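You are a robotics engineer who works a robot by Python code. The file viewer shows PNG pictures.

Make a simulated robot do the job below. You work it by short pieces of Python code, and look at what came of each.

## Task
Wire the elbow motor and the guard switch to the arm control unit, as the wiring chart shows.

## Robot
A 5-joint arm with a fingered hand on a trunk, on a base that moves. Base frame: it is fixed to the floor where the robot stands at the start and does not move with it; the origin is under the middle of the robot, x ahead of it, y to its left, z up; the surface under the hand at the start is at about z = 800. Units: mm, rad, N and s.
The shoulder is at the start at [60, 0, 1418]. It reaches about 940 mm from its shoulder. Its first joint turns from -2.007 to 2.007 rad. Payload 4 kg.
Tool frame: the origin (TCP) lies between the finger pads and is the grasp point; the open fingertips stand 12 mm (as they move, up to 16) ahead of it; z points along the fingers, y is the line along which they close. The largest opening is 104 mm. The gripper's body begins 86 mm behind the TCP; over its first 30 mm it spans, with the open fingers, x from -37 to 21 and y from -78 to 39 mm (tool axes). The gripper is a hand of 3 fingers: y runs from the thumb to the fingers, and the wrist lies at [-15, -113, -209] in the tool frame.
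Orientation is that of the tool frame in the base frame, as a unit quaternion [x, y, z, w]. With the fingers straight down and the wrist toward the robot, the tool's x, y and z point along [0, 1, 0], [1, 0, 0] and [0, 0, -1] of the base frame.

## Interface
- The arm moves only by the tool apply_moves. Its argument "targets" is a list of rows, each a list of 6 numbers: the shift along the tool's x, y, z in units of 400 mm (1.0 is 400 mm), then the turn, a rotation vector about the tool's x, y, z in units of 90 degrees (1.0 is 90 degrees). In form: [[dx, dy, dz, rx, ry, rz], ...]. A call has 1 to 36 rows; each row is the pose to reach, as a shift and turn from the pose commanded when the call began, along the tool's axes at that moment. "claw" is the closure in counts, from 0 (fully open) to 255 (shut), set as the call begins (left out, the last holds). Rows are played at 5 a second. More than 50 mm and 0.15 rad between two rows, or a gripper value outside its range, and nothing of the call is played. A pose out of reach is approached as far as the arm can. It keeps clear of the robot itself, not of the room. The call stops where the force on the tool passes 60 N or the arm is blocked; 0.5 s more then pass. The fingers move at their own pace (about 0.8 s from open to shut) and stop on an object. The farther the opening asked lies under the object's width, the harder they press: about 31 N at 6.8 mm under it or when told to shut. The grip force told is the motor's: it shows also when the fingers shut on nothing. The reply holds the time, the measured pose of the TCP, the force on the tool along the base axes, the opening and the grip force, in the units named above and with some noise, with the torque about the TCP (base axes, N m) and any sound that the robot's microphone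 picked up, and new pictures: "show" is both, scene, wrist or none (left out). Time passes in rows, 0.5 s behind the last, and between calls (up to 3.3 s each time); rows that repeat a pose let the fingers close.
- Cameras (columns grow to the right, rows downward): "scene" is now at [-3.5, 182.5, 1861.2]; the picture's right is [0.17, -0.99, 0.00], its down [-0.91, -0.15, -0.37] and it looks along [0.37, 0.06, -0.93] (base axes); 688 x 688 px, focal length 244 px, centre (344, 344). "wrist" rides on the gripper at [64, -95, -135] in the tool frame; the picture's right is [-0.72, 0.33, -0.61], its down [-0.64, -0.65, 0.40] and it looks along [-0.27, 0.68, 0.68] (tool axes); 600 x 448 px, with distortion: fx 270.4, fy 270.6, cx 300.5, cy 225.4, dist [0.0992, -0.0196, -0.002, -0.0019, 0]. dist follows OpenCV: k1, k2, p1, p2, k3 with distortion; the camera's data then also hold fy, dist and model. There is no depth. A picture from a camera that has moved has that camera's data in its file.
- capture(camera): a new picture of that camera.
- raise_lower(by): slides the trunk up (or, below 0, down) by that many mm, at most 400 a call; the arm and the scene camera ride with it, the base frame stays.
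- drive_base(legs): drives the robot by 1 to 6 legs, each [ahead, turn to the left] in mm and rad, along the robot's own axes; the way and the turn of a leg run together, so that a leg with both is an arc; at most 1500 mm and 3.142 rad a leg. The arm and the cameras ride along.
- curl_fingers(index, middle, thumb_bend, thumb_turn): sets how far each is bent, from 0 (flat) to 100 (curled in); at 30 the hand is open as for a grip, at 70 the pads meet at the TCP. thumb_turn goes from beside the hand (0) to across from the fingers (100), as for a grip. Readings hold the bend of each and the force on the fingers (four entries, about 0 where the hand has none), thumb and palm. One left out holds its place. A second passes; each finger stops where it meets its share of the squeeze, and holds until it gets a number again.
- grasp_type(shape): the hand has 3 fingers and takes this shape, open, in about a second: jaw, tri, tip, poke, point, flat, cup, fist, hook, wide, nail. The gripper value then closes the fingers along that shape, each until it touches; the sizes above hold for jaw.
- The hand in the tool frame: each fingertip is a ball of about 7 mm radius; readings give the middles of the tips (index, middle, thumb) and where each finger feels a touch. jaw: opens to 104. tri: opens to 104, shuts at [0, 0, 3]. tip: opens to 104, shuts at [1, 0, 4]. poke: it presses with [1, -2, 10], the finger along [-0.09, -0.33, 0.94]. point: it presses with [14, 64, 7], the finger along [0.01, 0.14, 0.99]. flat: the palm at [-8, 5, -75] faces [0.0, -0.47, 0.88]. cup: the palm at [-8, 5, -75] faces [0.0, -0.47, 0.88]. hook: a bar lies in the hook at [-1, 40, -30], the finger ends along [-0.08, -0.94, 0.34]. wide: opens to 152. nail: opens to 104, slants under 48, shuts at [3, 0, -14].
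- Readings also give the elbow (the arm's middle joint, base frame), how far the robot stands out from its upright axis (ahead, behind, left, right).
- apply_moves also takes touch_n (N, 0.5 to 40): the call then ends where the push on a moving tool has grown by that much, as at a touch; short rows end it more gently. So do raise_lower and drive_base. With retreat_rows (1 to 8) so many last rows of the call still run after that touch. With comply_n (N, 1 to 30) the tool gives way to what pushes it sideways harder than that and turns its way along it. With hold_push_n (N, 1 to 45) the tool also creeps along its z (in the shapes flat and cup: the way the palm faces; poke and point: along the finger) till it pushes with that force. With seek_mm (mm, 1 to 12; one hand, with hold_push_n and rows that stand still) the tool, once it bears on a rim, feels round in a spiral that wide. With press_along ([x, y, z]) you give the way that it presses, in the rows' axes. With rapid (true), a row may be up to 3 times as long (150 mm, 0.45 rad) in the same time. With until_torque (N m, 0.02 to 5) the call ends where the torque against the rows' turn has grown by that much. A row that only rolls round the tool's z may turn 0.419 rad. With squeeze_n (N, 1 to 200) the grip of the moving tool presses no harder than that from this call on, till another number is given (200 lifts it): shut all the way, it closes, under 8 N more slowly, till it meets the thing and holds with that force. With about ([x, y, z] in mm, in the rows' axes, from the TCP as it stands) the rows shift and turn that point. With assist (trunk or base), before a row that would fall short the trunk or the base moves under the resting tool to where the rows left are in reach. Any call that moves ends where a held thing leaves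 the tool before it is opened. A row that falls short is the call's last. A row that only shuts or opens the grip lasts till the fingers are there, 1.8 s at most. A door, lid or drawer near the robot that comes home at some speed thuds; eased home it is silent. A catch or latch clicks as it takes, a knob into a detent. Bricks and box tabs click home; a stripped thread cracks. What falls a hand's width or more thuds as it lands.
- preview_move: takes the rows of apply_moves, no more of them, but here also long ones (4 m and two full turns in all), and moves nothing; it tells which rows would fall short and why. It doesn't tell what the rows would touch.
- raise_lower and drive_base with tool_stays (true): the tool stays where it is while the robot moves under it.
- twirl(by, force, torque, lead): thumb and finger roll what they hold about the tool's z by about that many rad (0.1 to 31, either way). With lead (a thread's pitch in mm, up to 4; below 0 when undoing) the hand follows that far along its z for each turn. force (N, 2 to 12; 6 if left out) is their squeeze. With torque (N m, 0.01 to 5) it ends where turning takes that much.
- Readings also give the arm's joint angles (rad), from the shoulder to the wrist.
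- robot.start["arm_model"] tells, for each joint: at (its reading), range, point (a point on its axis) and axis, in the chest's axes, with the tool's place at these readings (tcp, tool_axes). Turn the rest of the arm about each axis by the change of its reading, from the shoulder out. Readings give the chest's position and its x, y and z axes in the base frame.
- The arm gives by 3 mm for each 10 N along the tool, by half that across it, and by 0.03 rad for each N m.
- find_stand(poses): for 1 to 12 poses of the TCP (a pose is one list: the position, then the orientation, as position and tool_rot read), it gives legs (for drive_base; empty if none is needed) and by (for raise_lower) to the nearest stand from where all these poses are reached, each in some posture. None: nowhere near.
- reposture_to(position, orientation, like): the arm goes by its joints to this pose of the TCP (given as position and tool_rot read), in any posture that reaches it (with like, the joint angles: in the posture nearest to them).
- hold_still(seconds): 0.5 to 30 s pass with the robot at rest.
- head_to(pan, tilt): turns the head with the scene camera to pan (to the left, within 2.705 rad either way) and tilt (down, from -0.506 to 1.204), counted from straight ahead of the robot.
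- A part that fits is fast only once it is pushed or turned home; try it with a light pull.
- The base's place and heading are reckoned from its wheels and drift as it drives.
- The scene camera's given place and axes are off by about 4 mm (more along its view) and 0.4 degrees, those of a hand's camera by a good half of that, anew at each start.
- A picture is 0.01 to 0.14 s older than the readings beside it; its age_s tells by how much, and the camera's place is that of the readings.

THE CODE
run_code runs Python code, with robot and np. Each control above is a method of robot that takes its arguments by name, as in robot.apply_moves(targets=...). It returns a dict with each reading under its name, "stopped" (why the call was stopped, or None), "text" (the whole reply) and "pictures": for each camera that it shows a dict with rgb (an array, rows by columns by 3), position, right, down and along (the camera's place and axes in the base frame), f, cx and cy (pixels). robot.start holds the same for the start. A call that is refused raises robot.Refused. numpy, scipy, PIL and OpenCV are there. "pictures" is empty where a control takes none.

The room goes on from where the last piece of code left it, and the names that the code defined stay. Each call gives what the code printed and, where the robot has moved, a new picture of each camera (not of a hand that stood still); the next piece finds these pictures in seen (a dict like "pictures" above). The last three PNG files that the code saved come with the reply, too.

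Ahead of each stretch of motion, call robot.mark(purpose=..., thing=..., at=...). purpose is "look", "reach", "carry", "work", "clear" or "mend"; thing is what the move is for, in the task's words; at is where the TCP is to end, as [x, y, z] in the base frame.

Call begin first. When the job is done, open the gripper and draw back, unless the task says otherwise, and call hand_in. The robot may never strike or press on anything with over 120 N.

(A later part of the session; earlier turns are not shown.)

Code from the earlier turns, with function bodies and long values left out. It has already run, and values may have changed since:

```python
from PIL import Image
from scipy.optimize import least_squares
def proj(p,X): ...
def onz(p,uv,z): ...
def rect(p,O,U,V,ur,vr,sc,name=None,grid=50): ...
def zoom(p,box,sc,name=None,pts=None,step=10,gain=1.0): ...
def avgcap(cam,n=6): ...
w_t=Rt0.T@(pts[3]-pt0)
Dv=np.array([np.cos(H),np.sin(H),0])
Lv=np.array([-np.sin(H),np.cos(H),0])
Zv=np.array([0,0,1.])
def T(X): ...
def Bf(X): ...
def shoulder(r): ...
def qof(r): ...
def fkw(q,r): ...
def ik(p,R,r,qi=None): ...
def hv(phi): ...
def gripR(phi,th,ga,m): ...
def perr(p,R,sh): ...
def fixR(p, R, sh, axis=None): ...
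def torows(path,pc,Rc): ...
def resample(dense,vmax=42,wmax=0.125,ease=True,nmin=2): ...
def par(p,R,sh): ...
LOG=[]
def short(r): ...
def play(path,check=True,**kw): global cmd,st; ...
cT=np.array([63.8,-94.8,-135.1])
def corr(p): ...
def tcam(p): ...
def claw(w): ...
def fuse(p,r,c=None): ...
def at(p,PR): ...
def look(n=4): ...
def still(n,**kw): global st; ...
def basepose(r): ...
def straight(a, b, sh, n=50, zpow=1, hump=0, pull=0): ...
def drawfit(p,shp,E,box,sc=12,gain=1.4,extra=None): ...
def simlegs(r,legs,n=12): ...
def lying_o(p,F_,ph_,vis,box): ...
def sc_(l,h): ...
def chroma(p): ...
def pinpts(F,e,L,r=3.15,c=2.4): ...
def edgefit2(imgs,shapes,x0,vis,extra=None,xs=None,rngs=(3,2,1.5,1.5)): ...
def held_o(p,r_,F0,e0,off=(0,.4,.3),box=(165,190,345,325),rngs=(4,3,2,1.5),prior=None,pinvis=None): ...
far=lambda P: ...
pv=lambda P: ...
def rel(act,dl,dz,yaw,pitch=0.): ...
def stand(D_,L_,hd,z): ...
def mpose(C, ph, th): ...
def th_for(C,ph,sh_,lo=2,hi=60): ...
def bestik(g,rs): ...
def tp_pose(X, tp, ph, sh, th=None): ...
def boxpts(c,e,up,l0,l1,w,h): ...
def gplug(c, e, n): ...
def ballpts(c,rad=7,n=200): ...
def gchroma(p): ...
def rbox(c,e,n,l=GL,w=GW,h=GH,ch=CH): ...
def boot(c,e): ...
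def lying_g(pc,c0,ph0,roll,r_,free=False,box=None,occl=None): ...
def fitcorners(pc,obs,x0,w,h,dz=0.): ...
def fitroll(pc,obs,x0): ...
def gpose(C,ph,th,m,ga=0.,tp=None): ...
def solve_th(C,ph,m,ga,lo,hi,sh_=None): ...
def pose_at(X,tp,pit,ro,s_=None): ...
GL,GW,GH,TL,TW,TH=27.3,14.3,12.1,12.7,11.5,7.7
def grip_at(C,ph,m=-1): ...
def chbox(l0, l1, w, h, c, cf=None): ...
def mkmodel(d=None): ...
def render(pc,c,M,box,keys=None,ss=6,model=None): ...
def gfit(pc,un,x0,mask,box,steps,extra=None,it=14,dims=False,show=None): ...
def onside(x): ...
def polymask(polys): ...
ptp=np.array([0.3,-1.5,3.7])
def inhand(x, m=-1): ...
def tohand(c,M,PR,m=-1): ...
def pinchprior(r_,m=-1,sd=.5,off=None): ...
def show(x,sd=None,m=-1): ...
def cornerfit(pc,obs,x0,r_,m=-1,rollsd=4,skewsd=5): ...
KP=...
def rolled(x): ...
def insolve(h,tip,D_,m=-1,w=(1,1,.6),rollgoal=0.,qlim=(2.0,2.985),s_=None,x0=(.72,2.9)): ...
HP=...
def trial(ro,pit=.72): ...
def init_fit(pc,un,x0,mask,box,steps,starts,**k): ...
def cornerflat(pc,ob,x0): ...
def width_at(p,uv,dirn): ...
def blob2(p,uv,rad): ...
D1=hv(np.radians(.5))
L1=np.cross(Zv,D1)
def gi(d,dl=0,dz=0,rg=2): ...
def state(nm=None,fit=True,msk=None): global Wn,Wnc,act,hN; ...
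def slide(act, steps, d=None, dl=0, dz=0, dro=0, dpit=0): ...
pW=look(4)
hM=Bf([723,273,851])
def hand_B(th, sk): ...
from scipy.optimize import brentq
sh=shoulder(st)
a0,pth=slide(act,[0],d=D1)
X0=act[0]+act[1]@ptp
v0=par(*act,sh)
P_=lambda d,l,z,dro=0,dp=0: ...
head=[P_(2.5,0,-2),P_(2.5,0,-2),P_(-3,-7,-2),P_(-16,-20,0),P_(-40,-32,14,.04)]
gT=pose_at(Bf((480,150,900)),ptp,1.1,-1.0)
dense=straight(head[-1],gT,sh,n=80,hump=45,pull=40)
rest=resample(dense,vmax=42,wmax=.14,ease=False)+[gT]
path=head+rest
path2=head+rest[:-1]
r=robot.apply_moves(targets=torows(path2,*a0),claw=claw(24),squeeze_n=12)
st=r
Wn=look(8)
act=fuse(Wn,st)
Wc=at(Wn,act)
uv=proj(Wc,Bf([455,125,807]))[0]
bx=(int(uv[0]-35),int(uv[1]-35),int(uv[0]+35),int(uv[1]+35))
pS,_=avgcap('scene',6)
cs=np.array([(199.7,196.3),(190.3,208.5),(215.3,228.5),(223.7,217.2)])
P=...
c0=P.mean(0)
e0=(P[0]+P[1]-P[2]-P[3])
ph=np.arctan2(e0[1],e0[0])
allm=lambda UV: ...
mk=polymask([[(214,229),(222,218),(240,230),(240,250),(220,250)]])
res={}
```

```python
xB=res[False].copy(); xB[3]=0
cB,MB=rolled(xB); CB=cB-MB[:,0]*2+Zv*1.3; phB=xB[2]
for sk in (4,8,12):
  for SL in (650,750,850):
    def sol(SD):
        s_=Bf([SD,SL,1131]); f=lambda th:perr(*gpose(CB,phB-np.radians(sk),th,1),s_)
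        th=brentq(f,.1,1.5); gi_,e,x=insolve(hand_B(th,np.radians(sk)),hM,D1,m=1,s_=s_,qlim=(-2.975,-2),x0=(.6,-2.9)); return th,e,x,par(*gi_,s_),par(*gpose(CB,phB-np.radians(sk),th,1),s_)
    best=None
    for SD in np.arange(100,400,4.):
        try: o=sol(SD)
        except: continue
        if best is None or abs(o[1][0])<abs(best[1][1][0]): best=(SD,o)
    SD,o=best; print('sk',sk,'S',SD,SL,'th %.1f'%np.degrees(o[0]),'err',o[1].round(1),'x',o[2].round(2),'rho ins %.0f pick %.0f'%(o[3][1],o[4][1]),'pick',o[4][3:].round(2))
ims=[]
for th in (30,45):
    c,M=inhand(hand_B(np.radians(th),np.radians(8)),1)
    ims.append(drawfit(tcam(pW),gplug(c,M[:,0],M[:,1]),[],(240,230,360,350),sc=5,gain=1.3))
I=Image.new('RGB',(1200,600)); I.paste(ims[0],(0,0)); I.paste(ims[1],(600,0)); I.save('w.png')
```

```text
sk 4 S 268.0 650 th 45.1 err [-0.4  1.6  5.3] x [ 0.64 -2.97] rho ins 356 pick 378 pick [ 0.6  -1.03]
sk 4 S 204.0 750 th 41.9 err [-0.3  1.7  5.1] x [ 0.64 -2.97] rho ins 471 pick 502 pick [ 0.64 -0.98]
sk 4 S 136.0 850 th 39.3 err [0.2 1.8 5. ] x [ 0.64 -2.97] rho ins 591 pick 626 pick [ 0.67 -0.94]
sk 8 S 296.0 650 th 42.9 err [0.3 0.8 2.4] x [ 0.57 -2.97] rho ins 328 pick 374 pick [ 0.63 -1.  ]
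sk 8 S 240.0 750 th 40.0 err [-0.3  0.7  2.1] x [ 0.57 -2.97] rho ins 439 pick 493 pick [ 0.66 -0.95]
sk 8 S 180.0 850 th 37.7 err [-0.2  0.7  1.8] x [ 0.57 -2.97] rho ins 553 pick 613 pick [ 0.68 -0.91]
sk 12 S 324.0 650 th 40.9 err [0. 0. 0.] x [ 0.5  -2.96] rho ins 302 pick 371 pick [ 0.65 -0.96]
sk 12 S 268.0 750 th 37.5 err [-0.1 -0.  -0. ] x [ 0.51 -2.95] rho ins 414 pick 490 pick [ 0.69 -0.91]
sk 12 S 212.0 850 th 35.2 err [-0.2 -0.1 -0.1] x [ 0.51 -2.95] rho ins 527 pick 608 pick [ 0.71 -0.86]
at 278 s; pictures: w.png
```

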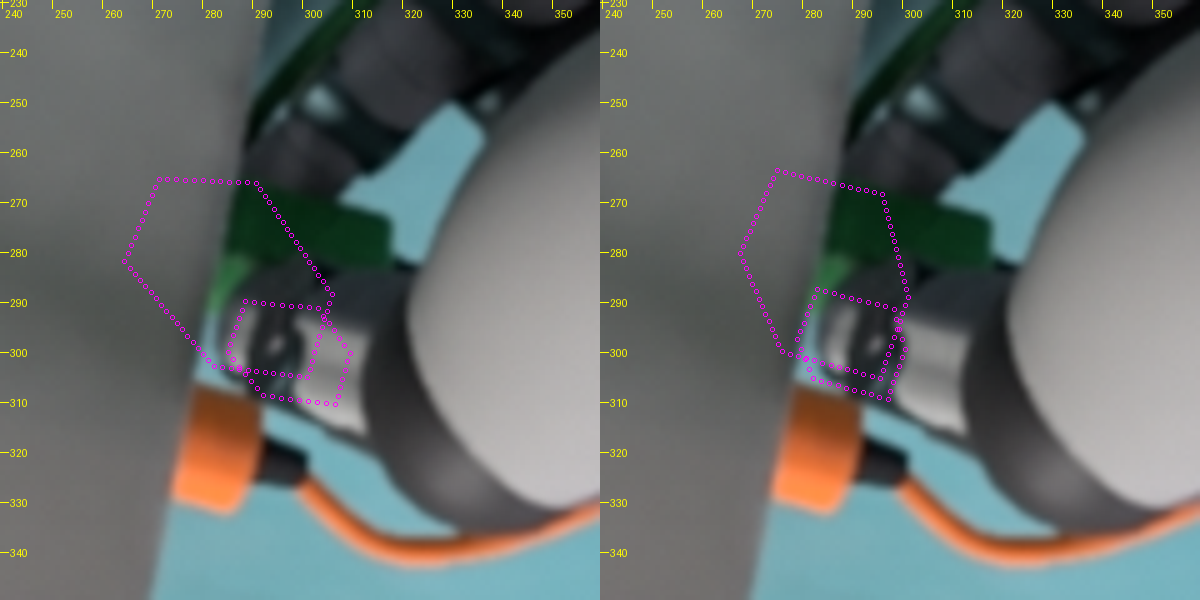

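```python
goal=np.array([176,740]); hdg=20
def mk_legs(v):
    return [[-60,0],[0,np.radians(100.7)],[175,0],[385*v[0],-v[0]],[v[1],0],[160,np.radians(hdg-180)+v[0]]]
o=least_squares(lambda v:basepose(simlegs(st,mk_legs(v))[-1])[0][:2]-goal,[1.78,570]); legs=[[float(a),float(b)] for a,b in mk_legs(o.x)]
print(np.round(legs,3).tolist()); tr=simlegs(st,legs)
print('least distance to the legs',[min(np.linalg.norm(basepose(t)[0][:2]-l) for t in tr).round() for l in ([350,0],[850,0],[350,1110])])
for t in tr[11::12]: print(basepose(t)[0].round(),round(basepose(t)[1]),'hand',T(fkw(qof(st),t)[0]).round())
rs=tr[-1]; s_=shoulder(rs); sk=np.radians(8)
th=brentq(lambda th:perr(*gpose(CB,phB-sk,th,1),s_),.1,1.5); g=gpose(CB,phB-sk,th,1); print('th',np.degrees(th),bestik(g,rs))
gi_,e,x=insolve(hand_B(th,sk),hM,D1,m=1,s_=s_,qlim=(-2.975,-2),x0=(.6,-2.9)); print(e,x,ik(*gi_,rs,np.array([1.1,1,1.4,0,-2.9])))
print('low',[round((gi_[0]+gi_[1]@h)[2]) for h in HP],'cam',T(gi_[0]+gi_[1]@cT),'wrist',T(gi_[0]+gi_[1]@w_t))
print('pick low',[round((g[0]+g[1]@h)[2]) for h in HP],'cam',T(g[0]+g[1]@cT))
```

```text
[[-60.0, 0.0], [0.0, 1.758], [175.0, 0.0], [684.087, -1.777], [557.071, 0.0], [160.0, -1.016]]
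least distance to the legs [np.float64(374.0), np.float64(464.0), np.float64(409.0)]
[ 515. -385. 1131.] 79 hand [472.  89. 905.]
[ 515. -385. 1131.] -180 hand [  57. -515.  905.]
[ 340. -385. 1131.] -180 hand [-118. -515.  905.]
[ -38.   79. 1131.] 78 hand [-71. 553. 905.]
[  76.  624. 1131.] 78 hand [  42. 1098.  905.]
[ 176.  740. 1131.] 20 hand [ 561. 1019.  905.]
th 39.589759716322085 (array([ 1.552,  1.011,  1.643, -0.421, -0.942]), np.float64(0.00016166419725277144), np.float64(3.550606030412367e-06))
[-0.039  0.737  2.039] [ 0.569 -2.975] (array([ 1.129,  1.024,  1.812, -0.696, -2.975]), np.float64(0.0017709844591729399), np.float64(3.418399858925734e-05))
low [838, 799, 801, 805, 807, 808, 802, 852, 846] cam [544.135 336.708 924.349] wrist [553.83  443.341 948.649]
pick low [804, 837, 862, 880, 857, 901, 873, 822, 790] cam [437.644 290.908 876.245]
at 278 s; pictures: none, as the robot has not moved
```

```python
# plug frame in the socket: along D1, narrow way down, so the pick's (e,left,up) -> (D1,-Z,L1)
MI=np.array([D1,-Zv,L1]).T
def design(s_,pit=.70,ro=-2.975,back=2.,up=2.3,cB_=None,MB_=None,hM_=None):
    cB_=cB if cB_ is None else cB_; MB_=MB if MB_ is None else MB_; hM_=hM if hM_ is None else hM_
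    cI=hM_-D1*(GL/2); off=np.array([-back,0,up])
    gI=pose_at(cI+MI@off,ptp,pit,ro,s_); Mt=gI[1].T@MI
    Rp=MB_@Mt.T; gP=(cB_+MB_@off-Rp@ptp,Rp)
    return gP,gI,tohand(cB_,MB_,gP,1)
for pit in (.68,.70,.72):
  for SL in (620,680,750,820):
    SD=brentq(lambda d:perr(*design(Bf([d,SL,1131]),pit)[0],Bf([d,SL,1131])),0,450); s_=Bf([SD,SL,1131]); gP,gI,h=design(s_,pit)
    print(pit,'S',round(SD),SL,'lean skew roll',np.degrees(h[3:]).round(1),'rho',par(*gP,s_)[1].round(),par(*gI,s_)[1].round(),'pick',par(*gP,s_)[3:].round(2),'low',[round((gI[0]+gI[1]@h_)[2]) for h_ in HP[1:7]],'cam z',round((gP[0]+gP[1]@cT)[2]))
```

```text
0.68 S 257 620 lean skew roll [48.6  3.2 -7.1] rho 336.0 360.0 pick [ 0.47 -0.98] low [804, 810, 814, 813, 819, 813] cam z 844
0.68 S 218 680 lean skew roll [46.2  3.5 -7. ] rho 411.0 428.0 pick [ 0.5  -0.95] low [804, 810, 814, 813, 819, 813] cam z 850
0.68 S 172 750 lean skew roll [44.   3.7 -6.8] rho 497.0 508.0 pick [ 0.53 -0.91] low [804, 810, 814, 813, 819, 813] cam z 856
0.68 S 126 820 lean skew roll [42.3  3.9 -6.7] rho 584.0 590.0 pick [ 0.55 -0.89] low [804, 810, 814, 813, 819, 813] cam z 861
0.7 S 247 620 lean skew roll [49.   2.2 -7.8] rho 337.0 370.0 pick [ 0.46 -0.98] low [805, 812, 816, 814, 820, 815] cam z 842
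0.7 S 207 680 lean skew roll [46.6  2.5 -7.7] rho 413.0 439.0 pick [ 0.49 -0.94] low [805, 812, 816, 814, 820, 815] cam z 848
0.7 S 160 750 lean skew roll [44.5  2.8 -7.6] rho 500.0 520.0 pick [ 0.51 -0.91] low [805, 812, 816, 814, 820, 815] cam z 853
0.7 S 113 820 lean skew roll [42.8  3.  -7.5] rho 587.0 602.0 pick [ 0.53 -0.89] low [805, 812, 816, 814, 820, 815] cam z 858
0.72 S 237 620 lean skew roll [49.4  1.2 -8.5] rho 339.0 381.0 pick [ 0.44 -0.98] low [806, 814, 817, 815, 822, 817] cam z 839
0.72 S 196 680 lean skew roll [47.1  1.5 -8.4] rho 415.0 450.0 pick [ 0.47 -0.94] low [806, 814, 817, 815, 822, 817] cam z 845
0.72 S 148 750 lean skew roll [45.   1.8 -8.3] rho 503.0 532.0 pick [ 0.49 -0.91] low [806, 814, 817, 815, 822, 817] cam z 851
0.72 S 99 820 lean skew roll [43.3  2.1 -8.3] rho 591.0 614.0 pick [ 0.51 -0.89] low [806, 814, 817, 815, 822, 817] cam z 855
at 278 s; pictures: none, as the robot has not moved
```

```python
goal=np.array([104,735])
o=least_squares(lambda v:basepose(simlegs(st,mk_legs(v))[-1])[0][:2]-goal,[1.68,570]); legs=[[float(a),float(b)] for a,b in mk_legs(o.x)]
print(np.round(legs,3).tolist()); tr=simlegs(st,legs)
robot.mark(purpose='reach',thing='second green plug',at=[float(x) for x in fkw(qof(st),tr[-1])[0]])
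r=robot.drive_base(legs=legs); st=r; LOG.append(r); short(r); print(basepose(r)); sh=shoulder(r); print('S',T(sh))
```

```text
[[-60.0, 0.0], [0.0, 1.758], [175.0, 0.0], [641.793, -1.667], [580.706, 0.0], [160.0, -1.126]]
t 293.9 stop: None | T [ 452.083 1009.177  904.5  ] F(T) [-0.15   0.691  0.4  ] tq [0.008 0.035 0.03 ] | w 25.2 gf 0.1 [0.0, 0.1, 0.0, 0.0, 0.1, 0.1] q [-0.37   0.363  2.351 -0.051 -1.012] zc 1131.8
    fingertips: [[0.1, 19.8, 4.4], [-8.5, -3.9, -48.0], [0.1, -20.9, 3.3]] / cut short: leg 4
(array([  78.983,  714.546, 1131.8  ]), np.float64(22.42291540041045))
S [ 134.446  737.433 1131.812]
at 294 s; pictures: scene, wrist
```

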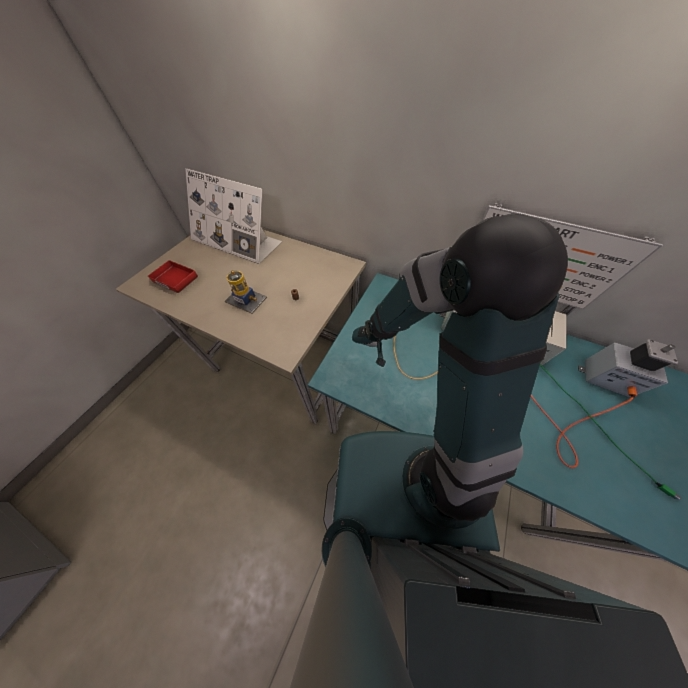

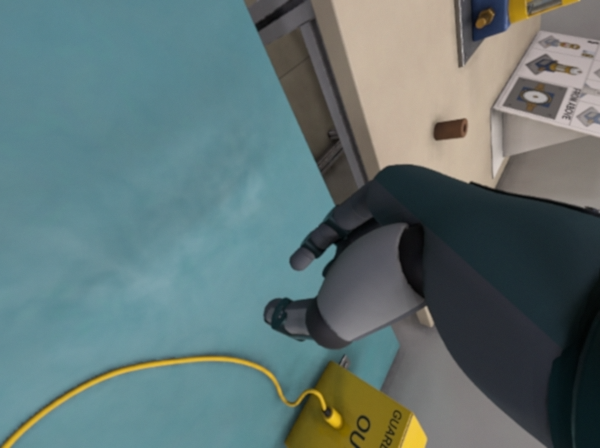

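```python
pS,_=avgcap('scene',10); print(T(pS['position']))
rect(pS,Bf([0,0,801.3]),-Lv,Dv,(-1200,50),(230,850),1.0,'top.png')
rect(pS,Bf([0,0,810]),-Lv,Dv,(-190,-60),(390,520),6,'b.png',grid=10)
zoom(pS,(540,325,688,425),8,'w.png',gain=1.3)
```

```text
[  19.778  884.359 1586.1  ]
at 294 s; pictures: top.png, b.png, w.png
```

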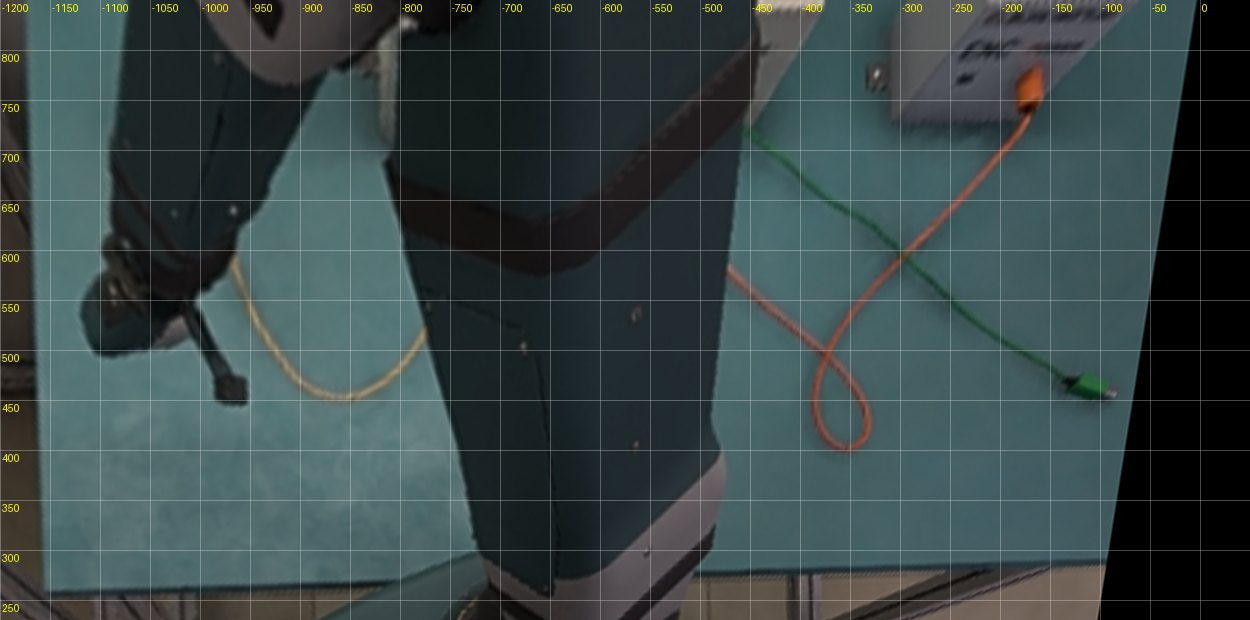

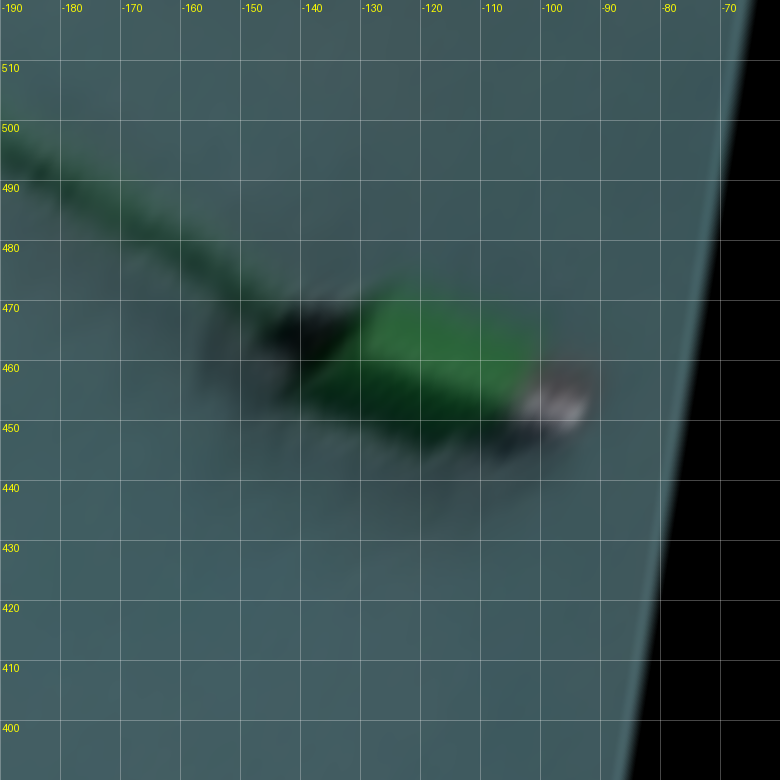

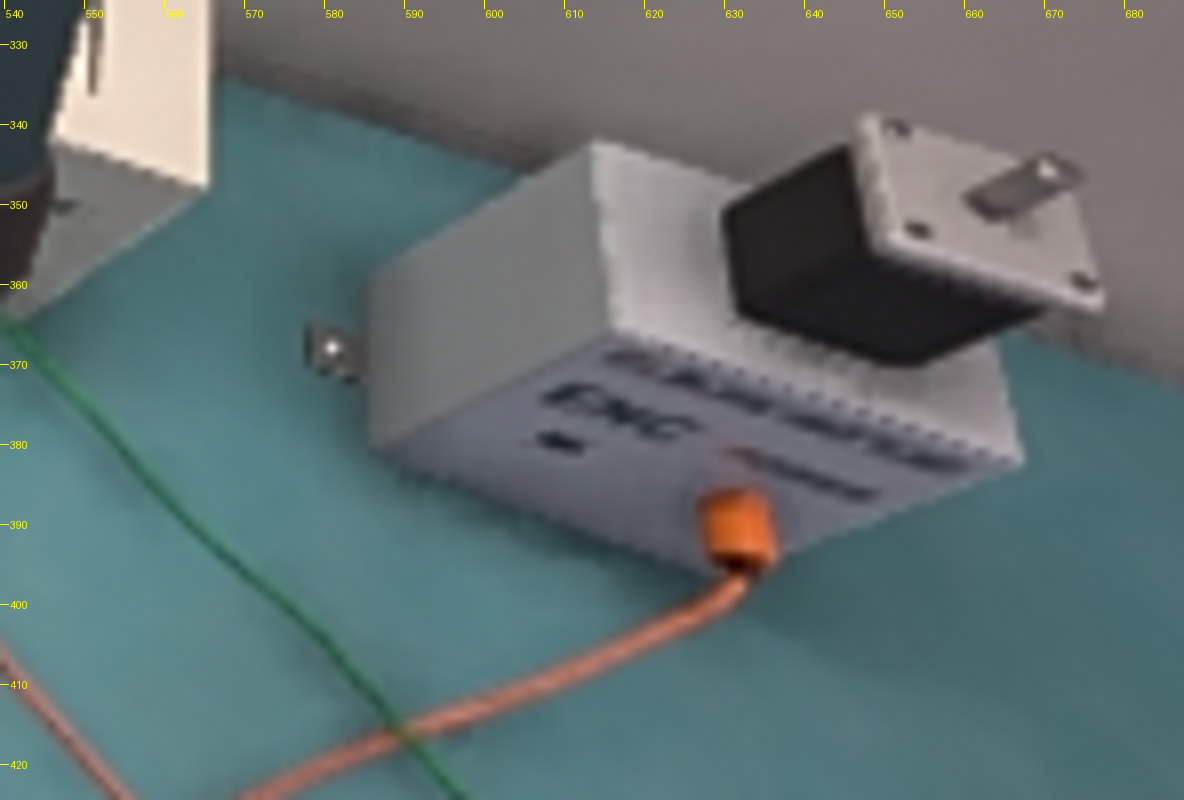

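```python
D1=hv(np.radians(1.45)); L1=np.cross(Zv,D1); MI=np.array([D1,-Zv,L1]).T
hM=onz(pS,(609.6,379.7),851); print('ENC',T(hM),'corner',T(onz(pS,(586,380.5),801.3)),'B top',T(onz(pS,proj(pS,Bf([463,114.5,810]))[0],815.6)))
xB=np.array([459,120.,np.radians(-109.7),0]); cB,MB=rolled(xB)
gP0,gI,h=design(sh); print('perr',perr(*gP0,sh),np.degrees(h[3:]))
def pickpose(s_,**kw):
    gP,gI,h=design(s_,**kw); X=gP[0]+gP[1]@ptp; R=gP[1]
    for _ in range(4): R=fixR(X-R@ptp,R,s_,Zv)
    return (X-R@ptp,R),gI
gP,gI=pickpose(sh); h=tohand(cB,MB,gP,1); print('lean skew roll',np.degrees(h[3:]),par(*gP,sh))
vP=par(*gP,sh); XP=gP[0]+gP[1]@ptp
gPre=pose_at(XP+Zv*42-MB[:,0]*22,ptp,vP[3]+.03,vP[4])
Wn=look(3); act=fuse(Wn,st); cmd=act
path=resample(straight(act,gPre,sh,n=100,hump=35,pull=-75,zpow=2),vmax=46,wmax=.14)
for g in path[::2]+[path[-1]]:
    print(T(g[0]).round(),'cam',T(g[0]+g[1]@cT).round(),'wrist',T(g[0]+g[1]@w_t).round())
print(len(path)); play(path,check='only'); print(proj(at(Wn,gPre),cB))
```

```text
ENC [724.291 276.458 851.   ] corner [729.613 307.992 801.3  ] B top [459.802 120.055 815.6  ]
perr -0.04837045352227749 [45.804  2.602 -7.652]
lean skew roll [45.5    0.337 -7.644] [ -1.409 503.818 813.734   0.495  -0.932]
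[458. 988. 908.] cam [ 340.  937. 1029.] wrist [ 380.  950. 1130.]
[483. 901. 918.] cam [ 350.  874. 1032.] wrist [ 388.  874. 1135.]
[505. 812. 925.] cam [ 364.  816. 1032.] wrist [ 395.  806. 1137.]
[522. 723. 930.] cam [ 380.  761. 1028.] wrist [ 402.  742. 1134.]
[533. 632. 930.] cam [ 398.  702. 1020.] wrist [ 408.  680. 1127.]
[535. 541. 925.] cam [ 413.  639. 1007.] wrist [ 412.  617. 1114.]
[530. 450. 916.] cam [423. 571. 988.] wrist [ 413.  553. 1096.]
[518. 360. 902.] cam [428. 499. 966.] wrist [ 410.  486. 1073.]
[500. 272. 885.] cam [427. 424. 940.] wrist [ 403.  418. 1046.]
[479. 185. 866.] cam [423. 347. 911.] wrist [ 394.  349. 1017.]
[469. 144. 856.] cam [419. 309. 897.] wrist [ 389.  315. 1002.]
[469. 144. 856.] cam [419. 309. 897.] wrist [ 389.  315. 1002.]
21
would fall short: row 6, 7 (row 6: joint 3 at its end (1 is at the shoulder); short by 34.0 mm and 0.105 rad; another posture of the arm reaches the last pose; with assist the robot looks for a place from which the rows are in reach)
fingertips at the last pose, as now bent (base frame): [[503.0, -43.0, 854.0], [500.0, -2.0, 895.0], [472.0, -16.0, 851.0]]
[[232.467 296.204]]
at 294 s; pictures: scene, wrist
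```

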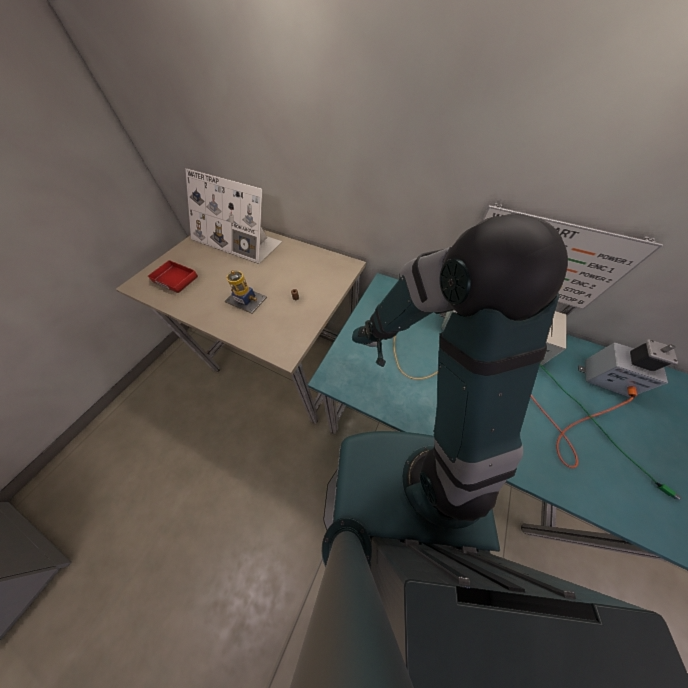

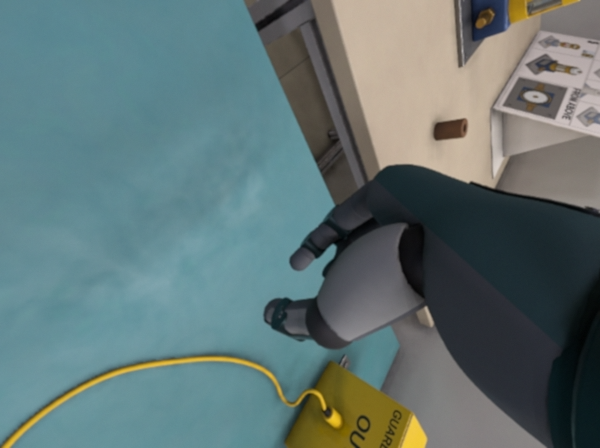

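```python
path=resample(straight(act,gPre,sh,n=100,hump=30,pull=-125,zpow=2),vmax=46,wmax=.14)
pv=robot.preview_move(targets=torows(path,*cmd))['text']; print(pv, max(T(g[0])[0] for g in path))
if pv.startswith('every'):
    robot.mark(purpose='reach',thing='second green plug',at=[float(x) for x in gP[0]])
    r=play(path,check=False)
    Wn=look(8); act=fuse(Wn,st,cmd); Wc=at(Wn,act); W1=Wc
    uv=proj(Wc,cB)[0]; bx=(int(uv[0]-40),int(uv[1]-35),int(uv[0]+40),int(uv[1]+35)); print(bx)
    zoom(Wn,bx,12,'w.png',gain=1.3)
```

```text
every row is in reach
fingertips at the last pose, as now bent (base frame): [[503.0, -43.0, 854.0], [500.0, -2.0, 895.0], [472.0, -16.0, 851.0]] 585.4822274026067
t 299.3 stop: None | T [468.161 144.02  853.9  ] F(T) [-0.552 -0.525 -0.3  ] tq [-0.035  0.008  0.03 ] | w 25.2 gf 0.0 [0.0, 0.0, 0.0, 0.0, 0.0, 0.1] q [ 1.422  0.946  1.721 -0.572 -0.932] zc 1131.8
    fingertips: [[0.1, 19.8, 4.4], [-8.5, -3.9, -48.0], [0.1, -20.9, 3.3]] / joints allow a turn about the tool's z of: [0.0, 0.0]
    err to aim (T) [-0.806 -0.442 -1.854] rot [-0.002 -0.    -0.003]
(193, 260, 273, 330)
at 299 s; pictures: scene, wrist, w.png
```

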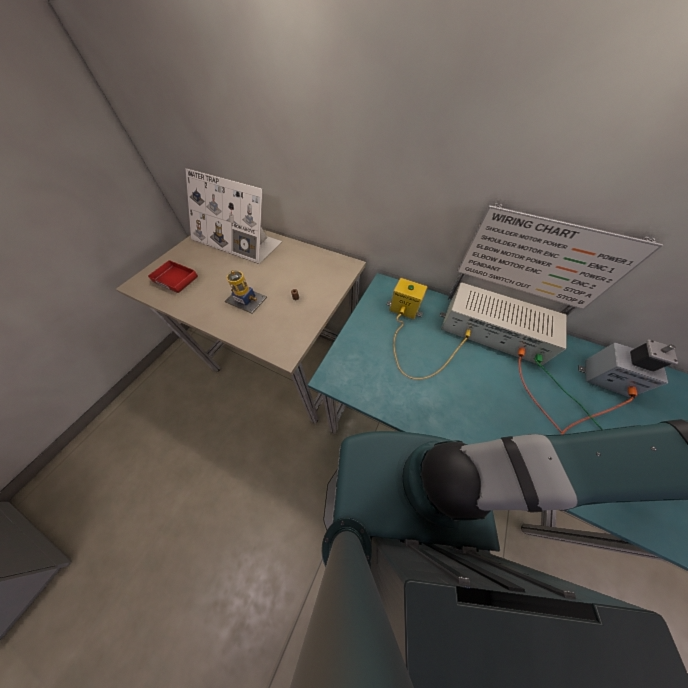

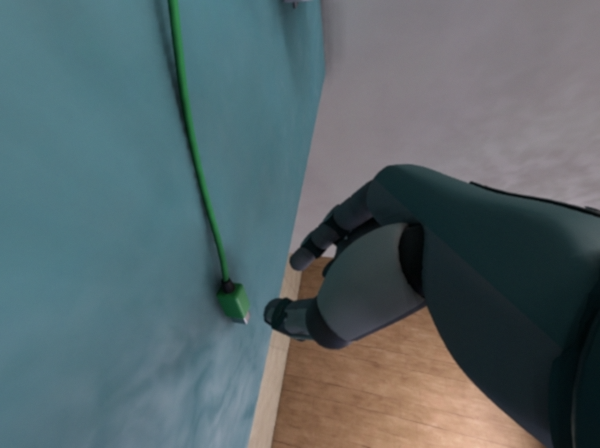

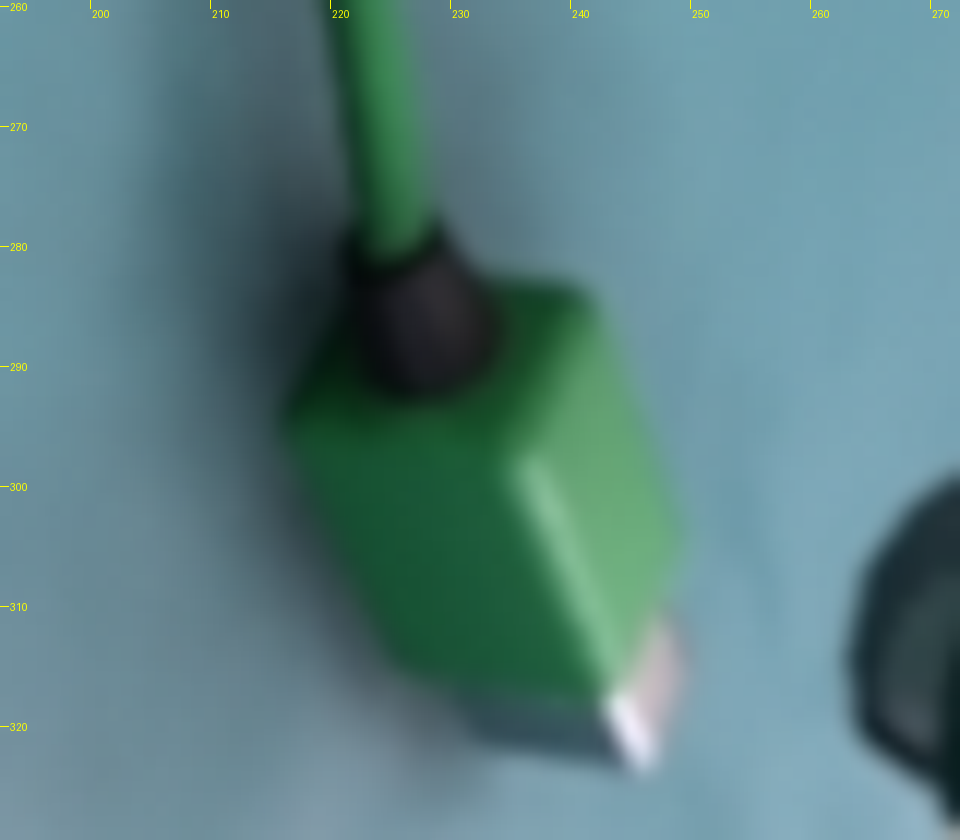

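```python
KP.update({'rbf':(-13.65,-6.05,-7.15),'fbf':(13.65,-6.05,-7.15),'rbn':(-13.65,6.05,-7.15)})
ob={'rtn':(241.8,283),'rtf':(235.5,297.5),'rbf':(215.3,294.3),'fbf':(225.5,316),'ftf':(243,318),'ftn':(250,305)}
x1=cornerflat(Wc,ob,xB)
mk=polymask([[(215,255),(232,255),(232,279),(219,282)],[(261,290),(290,290),(290,340),(261,340)]])
x2,sd,rm=gfit(Wc,rolled,x1,mk,(205,272,260,332),[.2,.2,.012,.02],show='f0.png'); print(x2[:2],np.degrees(x2[2:]),sd,rm)
def rz(x):
    c,M=rolled(x[:4]); return c+Zv*x[4],M
x3,sd,rm=gfit(Wc,rz,np.r_[x2,0],mk,(205,272,260,332),[.2,.2,.012,.02,.1],show='f1.png'); print(x3[:2],np.degrees(x3[2:4]),x3[4],sd,rm)
```

```text
[456.717 117.902] [-110.04     0.174] [ 0.1 -0.2 -0.6 -0.2  0.4  0.2  0.2 -0.1  0.4  0.8 -0.5 -0.5  0.1]
[456.534 118.072] [-110.04    -2.282] [0.058 0.155 0.003 0.006] 4.310710891783798
[456.452 118.91 ] [-110.141   -1.611] 0.5104660265084999 [0.055 0.177 0.003 0.007 0.109] 4.184303661153913
at 299 s; pictures: f0.png, f1.png
```

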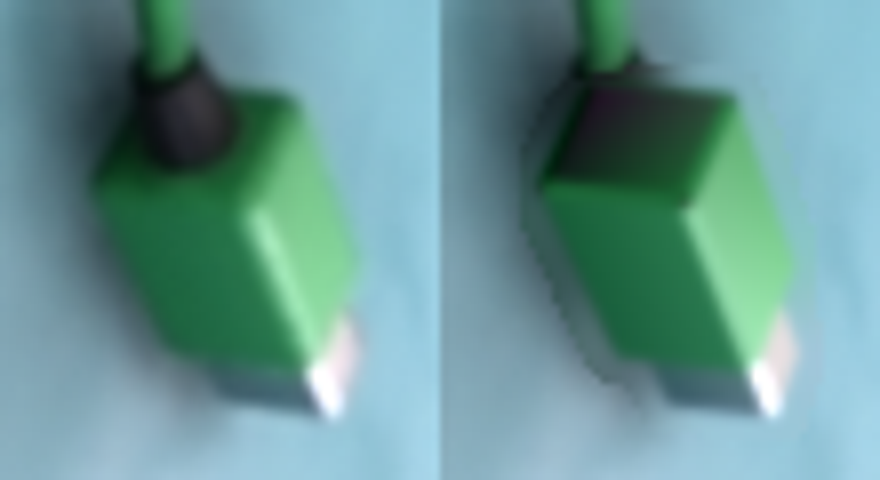

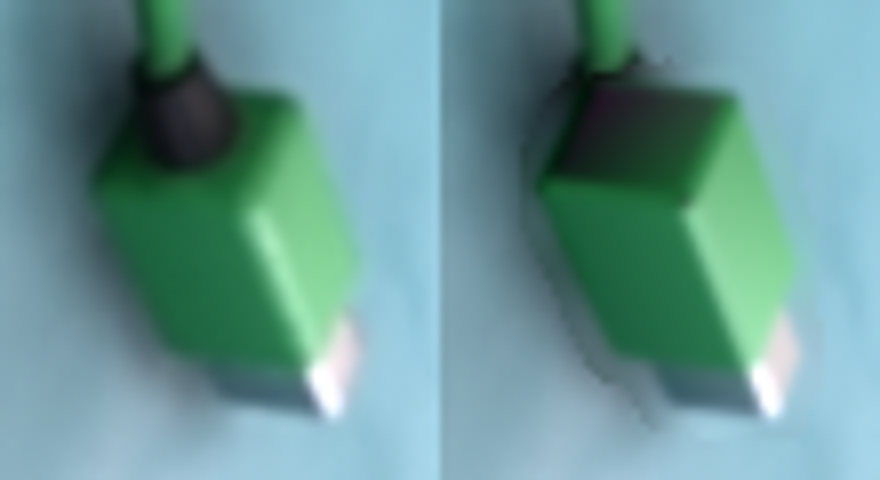

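```python
xB=np.r_[456.5,118.5,np.radians(-110.1),0]; cB,MB=rolled(xB)
XP=cB-MB[:,0]*1.2; XP[2]=810.3
def pk(th,ga):
    R=gripR(xB[2],th,ga,1)
    for _ in range(5): R=fixR(XP-R@ptp,R,sh,Zv)
    return XP-R@ptp,R
gP=pk(np.radians(43.5),np.radians(4.3)); hB=tohand(cB,MB,gP,1); show(hB,m=1)
gi_,e,x=insolve(hB,hM,D1,m=1,qlim=(-2.975,-2),x0=(.6,-2.9),rollgoal=0); print('free',e,x)
def ierr(h,g,D_=None):
    c,M=inhand(h,1); e=g[1]@M[:,0]; return np.degrees(np.arcsin([e@L1,e[2],(g[1]@M[:,2])[2]]))
c,M=inhand(hB,1); print('at pitch .70',ierr(hB,pose_at(hM,c+M[:,0]*(GL/2+TL),.70,-2.975)))
cmd=act; va=par(*act,sh); vP=par(*gP,sh); Xa=act[0]+act[1]@ptp
def mid(f,dz):
    X=Xa+(XP-Xa)*f; X[2]=XP[2]+dz; v=va+(vP-va)*f; return pose_at(X,ptp,v[3],v[4])
fast=[mid(.35,35),mid(.75,24),mid(.97,13),mid(1,7)]
robot.mark(purpose='reach',thing='second green plug',at=[float(x) for x in gP[0]])
r=play(fast,check=False,claw=claw(20.5))
Wn=look(6); act=fuse(Wn,st,cmd); Wc=at(Wn,act); print('pinch pt',T(act[0]+act[1]@ptp),'aim',T(XP))
drawfit(Wc,gplug(cB,MB[:,0],MB[:,1]),[],(235,240,335,335),sc=10,gain=1.4).save('w.png')
```

```text
c [ 0.699 -1.639  5.864] lean 43.5 skew -0.0 roll -4.3 tip [-18.414  -1.643  24.002] 
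free [1.24  1.366 4.545] [ 0.735 -2.975]
at pitch .70 [1.287 2.892 3.246]
t 300.6 stop: None | T [458.654 121.387 819.9  ] F(T) [ 0.421 -0.27   0.1  ] tq [-0.007  0.019 -0.01 ] | w 19.8 gf 0.1 [0.0, 0.1, 0.0, 0.0, 0.0, 0.0] q [ 1.45   1.049  1.599 -0.515 -0.944] zc 1131.7
    fingertips: [[-0.2, 15.5, 4.6], [-9.0, -3.9, -48.7], [0.5, -16.7, 3.2]] / joints allow a turn about the tool's z of: [0.0, 0.0]
    err to aim (T) [-0.26   0.012 -0.395] rot [ 0.001  0.001 -0.001]
pinch pt [456.922 119.618 816.918] aim [456.912 119.627 810.3  ]
at 301 s; pictures: scene, wrist, w.png
```

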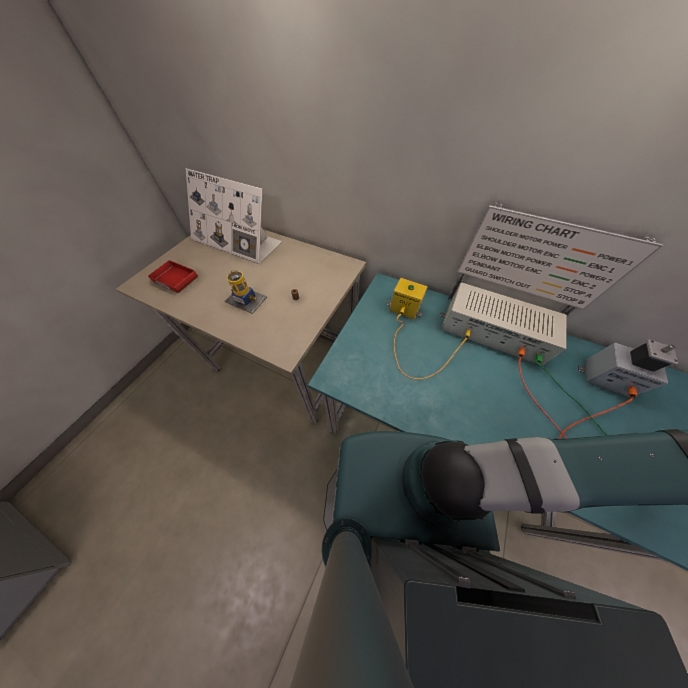

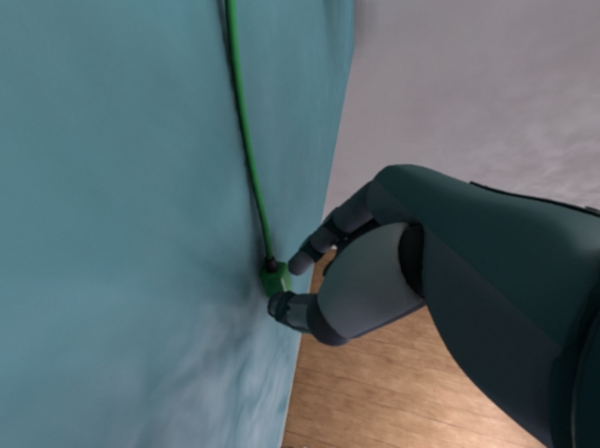

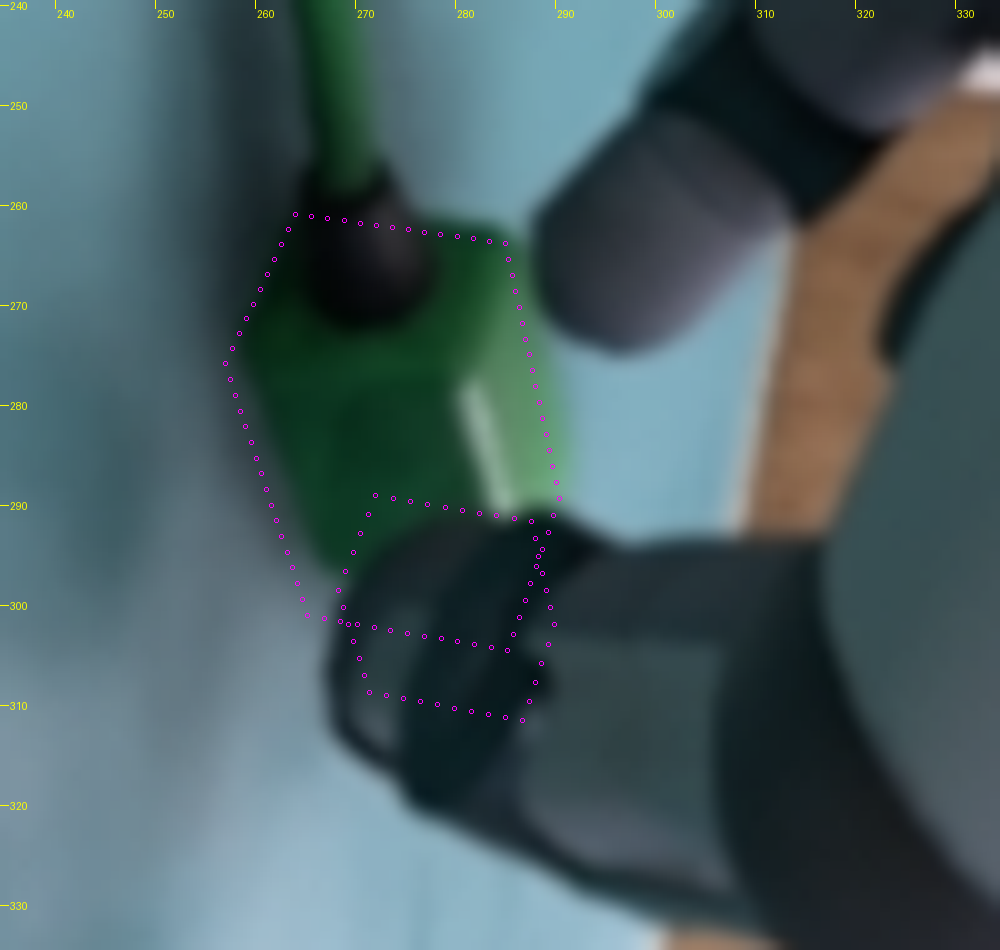

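```python
thumb=[(266,298),(271,293),(279,289.5),(290,289),(330,289),(330,340),(264,340)]; idx=[(286.5,260),(298,248),(315,260),(300,278),(291,276),(287,269)]
boot=[(263,240),(274,240),(279,264),(278,272),(270,274),(263,270)]
mk=polymask([thumb,idx,boot])
x3,sd,rm=gfit(Wc,rz,np.r_[xB,.5],mk,(248,252,300,308),[.2,.2,.012,.02,.1],extra=lambda x:[(x[2]-xB[2])/.003,x[3]/.005,((Bf([x[0],x[1],0])-Bf([xB[0],xB[1],0]))@MB[:,0])/.3],show='f1.png'); print(x3[:2],np.degrees(x3[2:4]),x3[4],sd,rm)
cB2,MB2=rz(x3); XP=cB2-MB2[:,0]*1.2+Zv*1.3; print(T(XP))
if np.linalg.norm(cB2-cB)<2.5:
    gP=pk(np.radians(43.5),np.radians(4.3)); cmd=act
    r=play([(gP[0]+Zv*k,gP[1]) for k in (3.5,1.2,0,0)],check=False,touch_n=2.5)
    Wn=look(6); act=fuse(Wn,st,cmd); Wc=at(Wn,act); print('pinch pt',T(act[0]+act[1]@ptp))
    drawfit(Wc,gplug(cB2,MB2[:,0],MB2[:,1]),[],(235,240,335,335),sc=10,gain=1.4).save('w.png')
```

```text
[456.69  118.553] [-109.895    0.108] 0.39025431662088345 [0.127 0.308 0.003 0.005 0.118] 4.785836276353916
[457.099 119.682 810.152]
t 301.5 stop: None | T [457.601 121.636 814.9  ] F(T) [ 0.667 -0.072 -1.8  ] tq [-0.01   0.028  0.03 ] | w 20.4 gf 0.0 [0.0, 0.0, 0.0, 0.0, 0.0, 0.0] q [ 1.45   1.063  1.592 -0.522 -0.944] zc 1131.8
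    fingertips: [[0.6, 18.0, 4.0], [-8.9, -4.2, -47.1], [0.0, -19.1, 3.0]] / joints allow a turn about the tool's z of: [0.0, 0.0]
    err to aim (T) [-1.499  0.205  1.754] rot [ 0.001  0.001 -0.001]
pinch pt [456.607 119.994 811.053]
at 302 s; pictures: scene, wrist, f1.png, w.png
```

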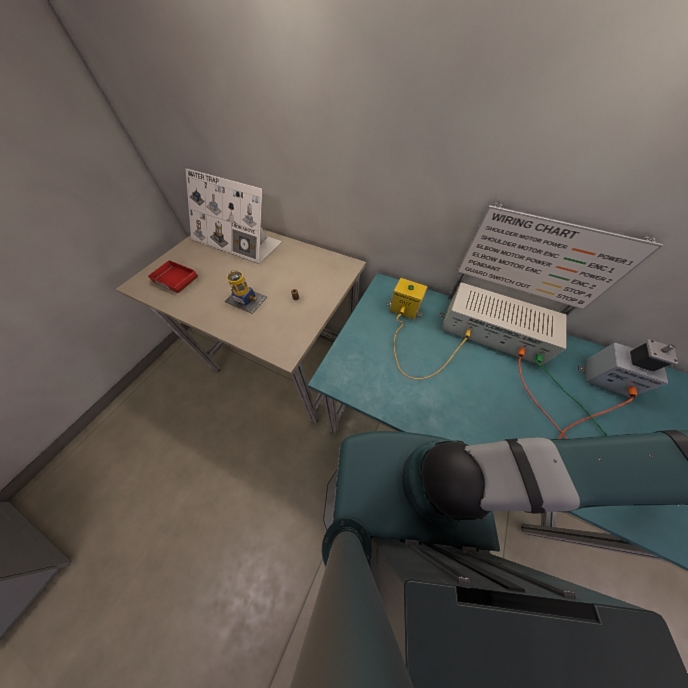

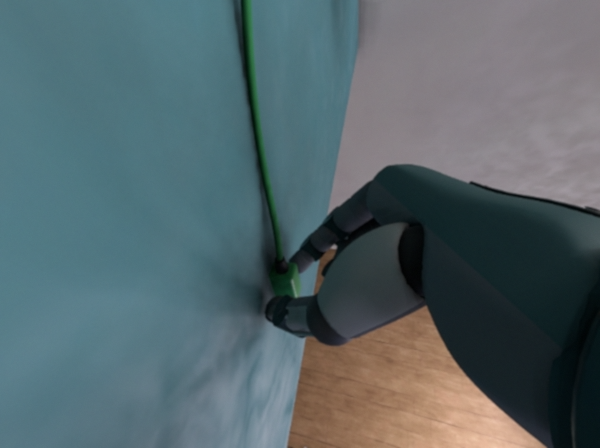

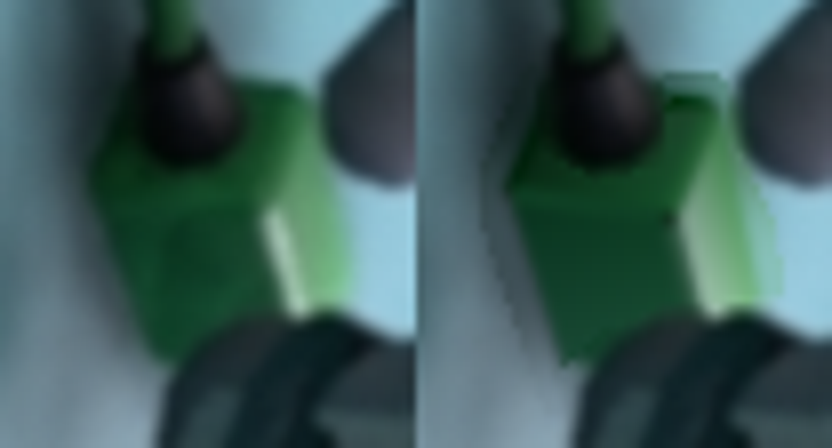

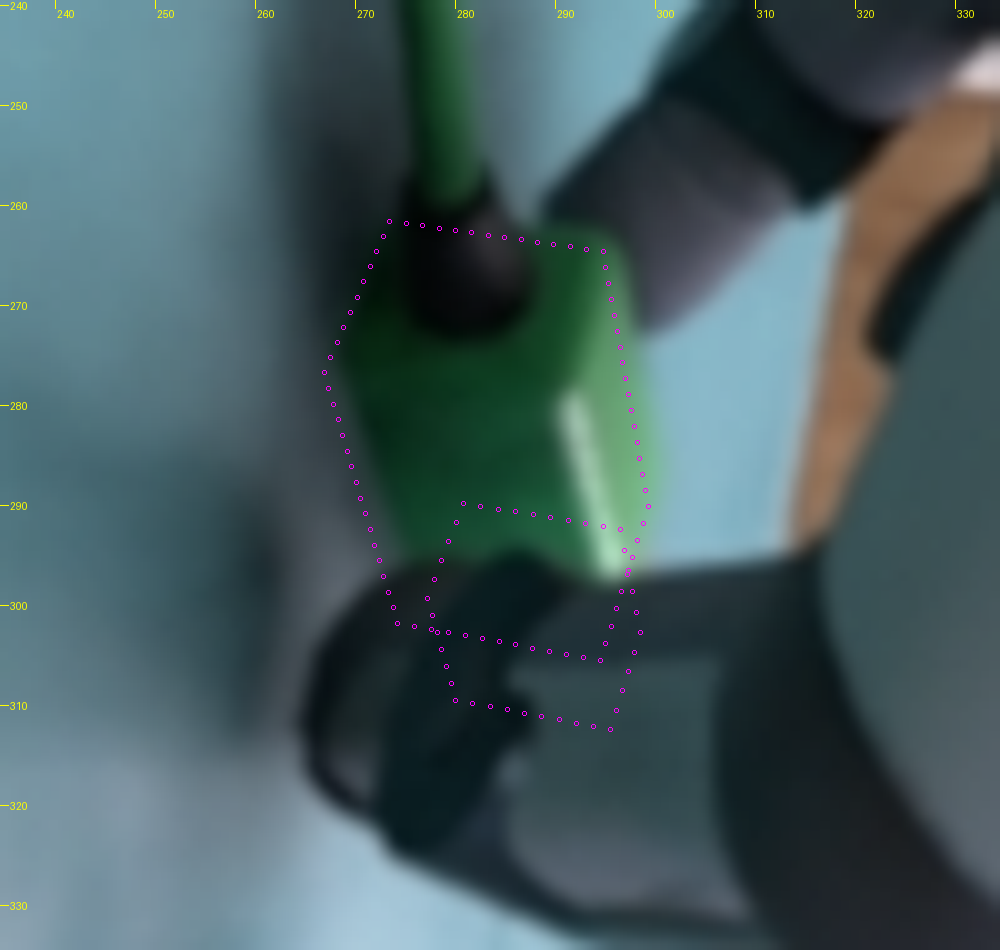

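```python
Wopen=Wc; r=still(4,claw=255,squeeze_n=12)
Wn=look(8); act=fuse(Wn,st,cmd); Wc=at(Wn,act); Wg=Wn
hB=tohand(cB2,MB2,(gP[0],gP[1]),1); show(hB,m=1)
c,M=inhand(hB,1); drawfit(tcam(Wn),gplug(c,M[:,0],M[:,1]),[],(245,240,335,325),sc=11,gain=1.5).save('w.png')
```

```text
t 303.4 stop: None | T [457.636 121.542 815.1  ] F(T) [-0.07   0.187  0.8  ] tq [0.012 0.026 0.   ] | w 6.4 gf 12.0 [11.6, 0.0, 0.0, 0.0, 11.7, 0.1] q [ 1.45   1.063  1.592 -0.522 -0.944] zc 1131.8
    mean force: [0.04, -0.2, -0.09] / fingertips: [[0.6, 10.0, 4.1], [-8.2, -4.5, -55.9], [-0.3, -12.4, 2.7]] / touch: [[1.4, 5.1, 4.1], -, [0.5, -6.9, 3.2]] / joints allow a turn about the tool's z of: [0.0, 0.0]
c [ 0.322 -1.594  5.467] lean 43.5 skew 0.2 roll -4.2 tip [-18.787  -1.511  23.609]
at 303 s; pictures: scene, wrist, w.png
```

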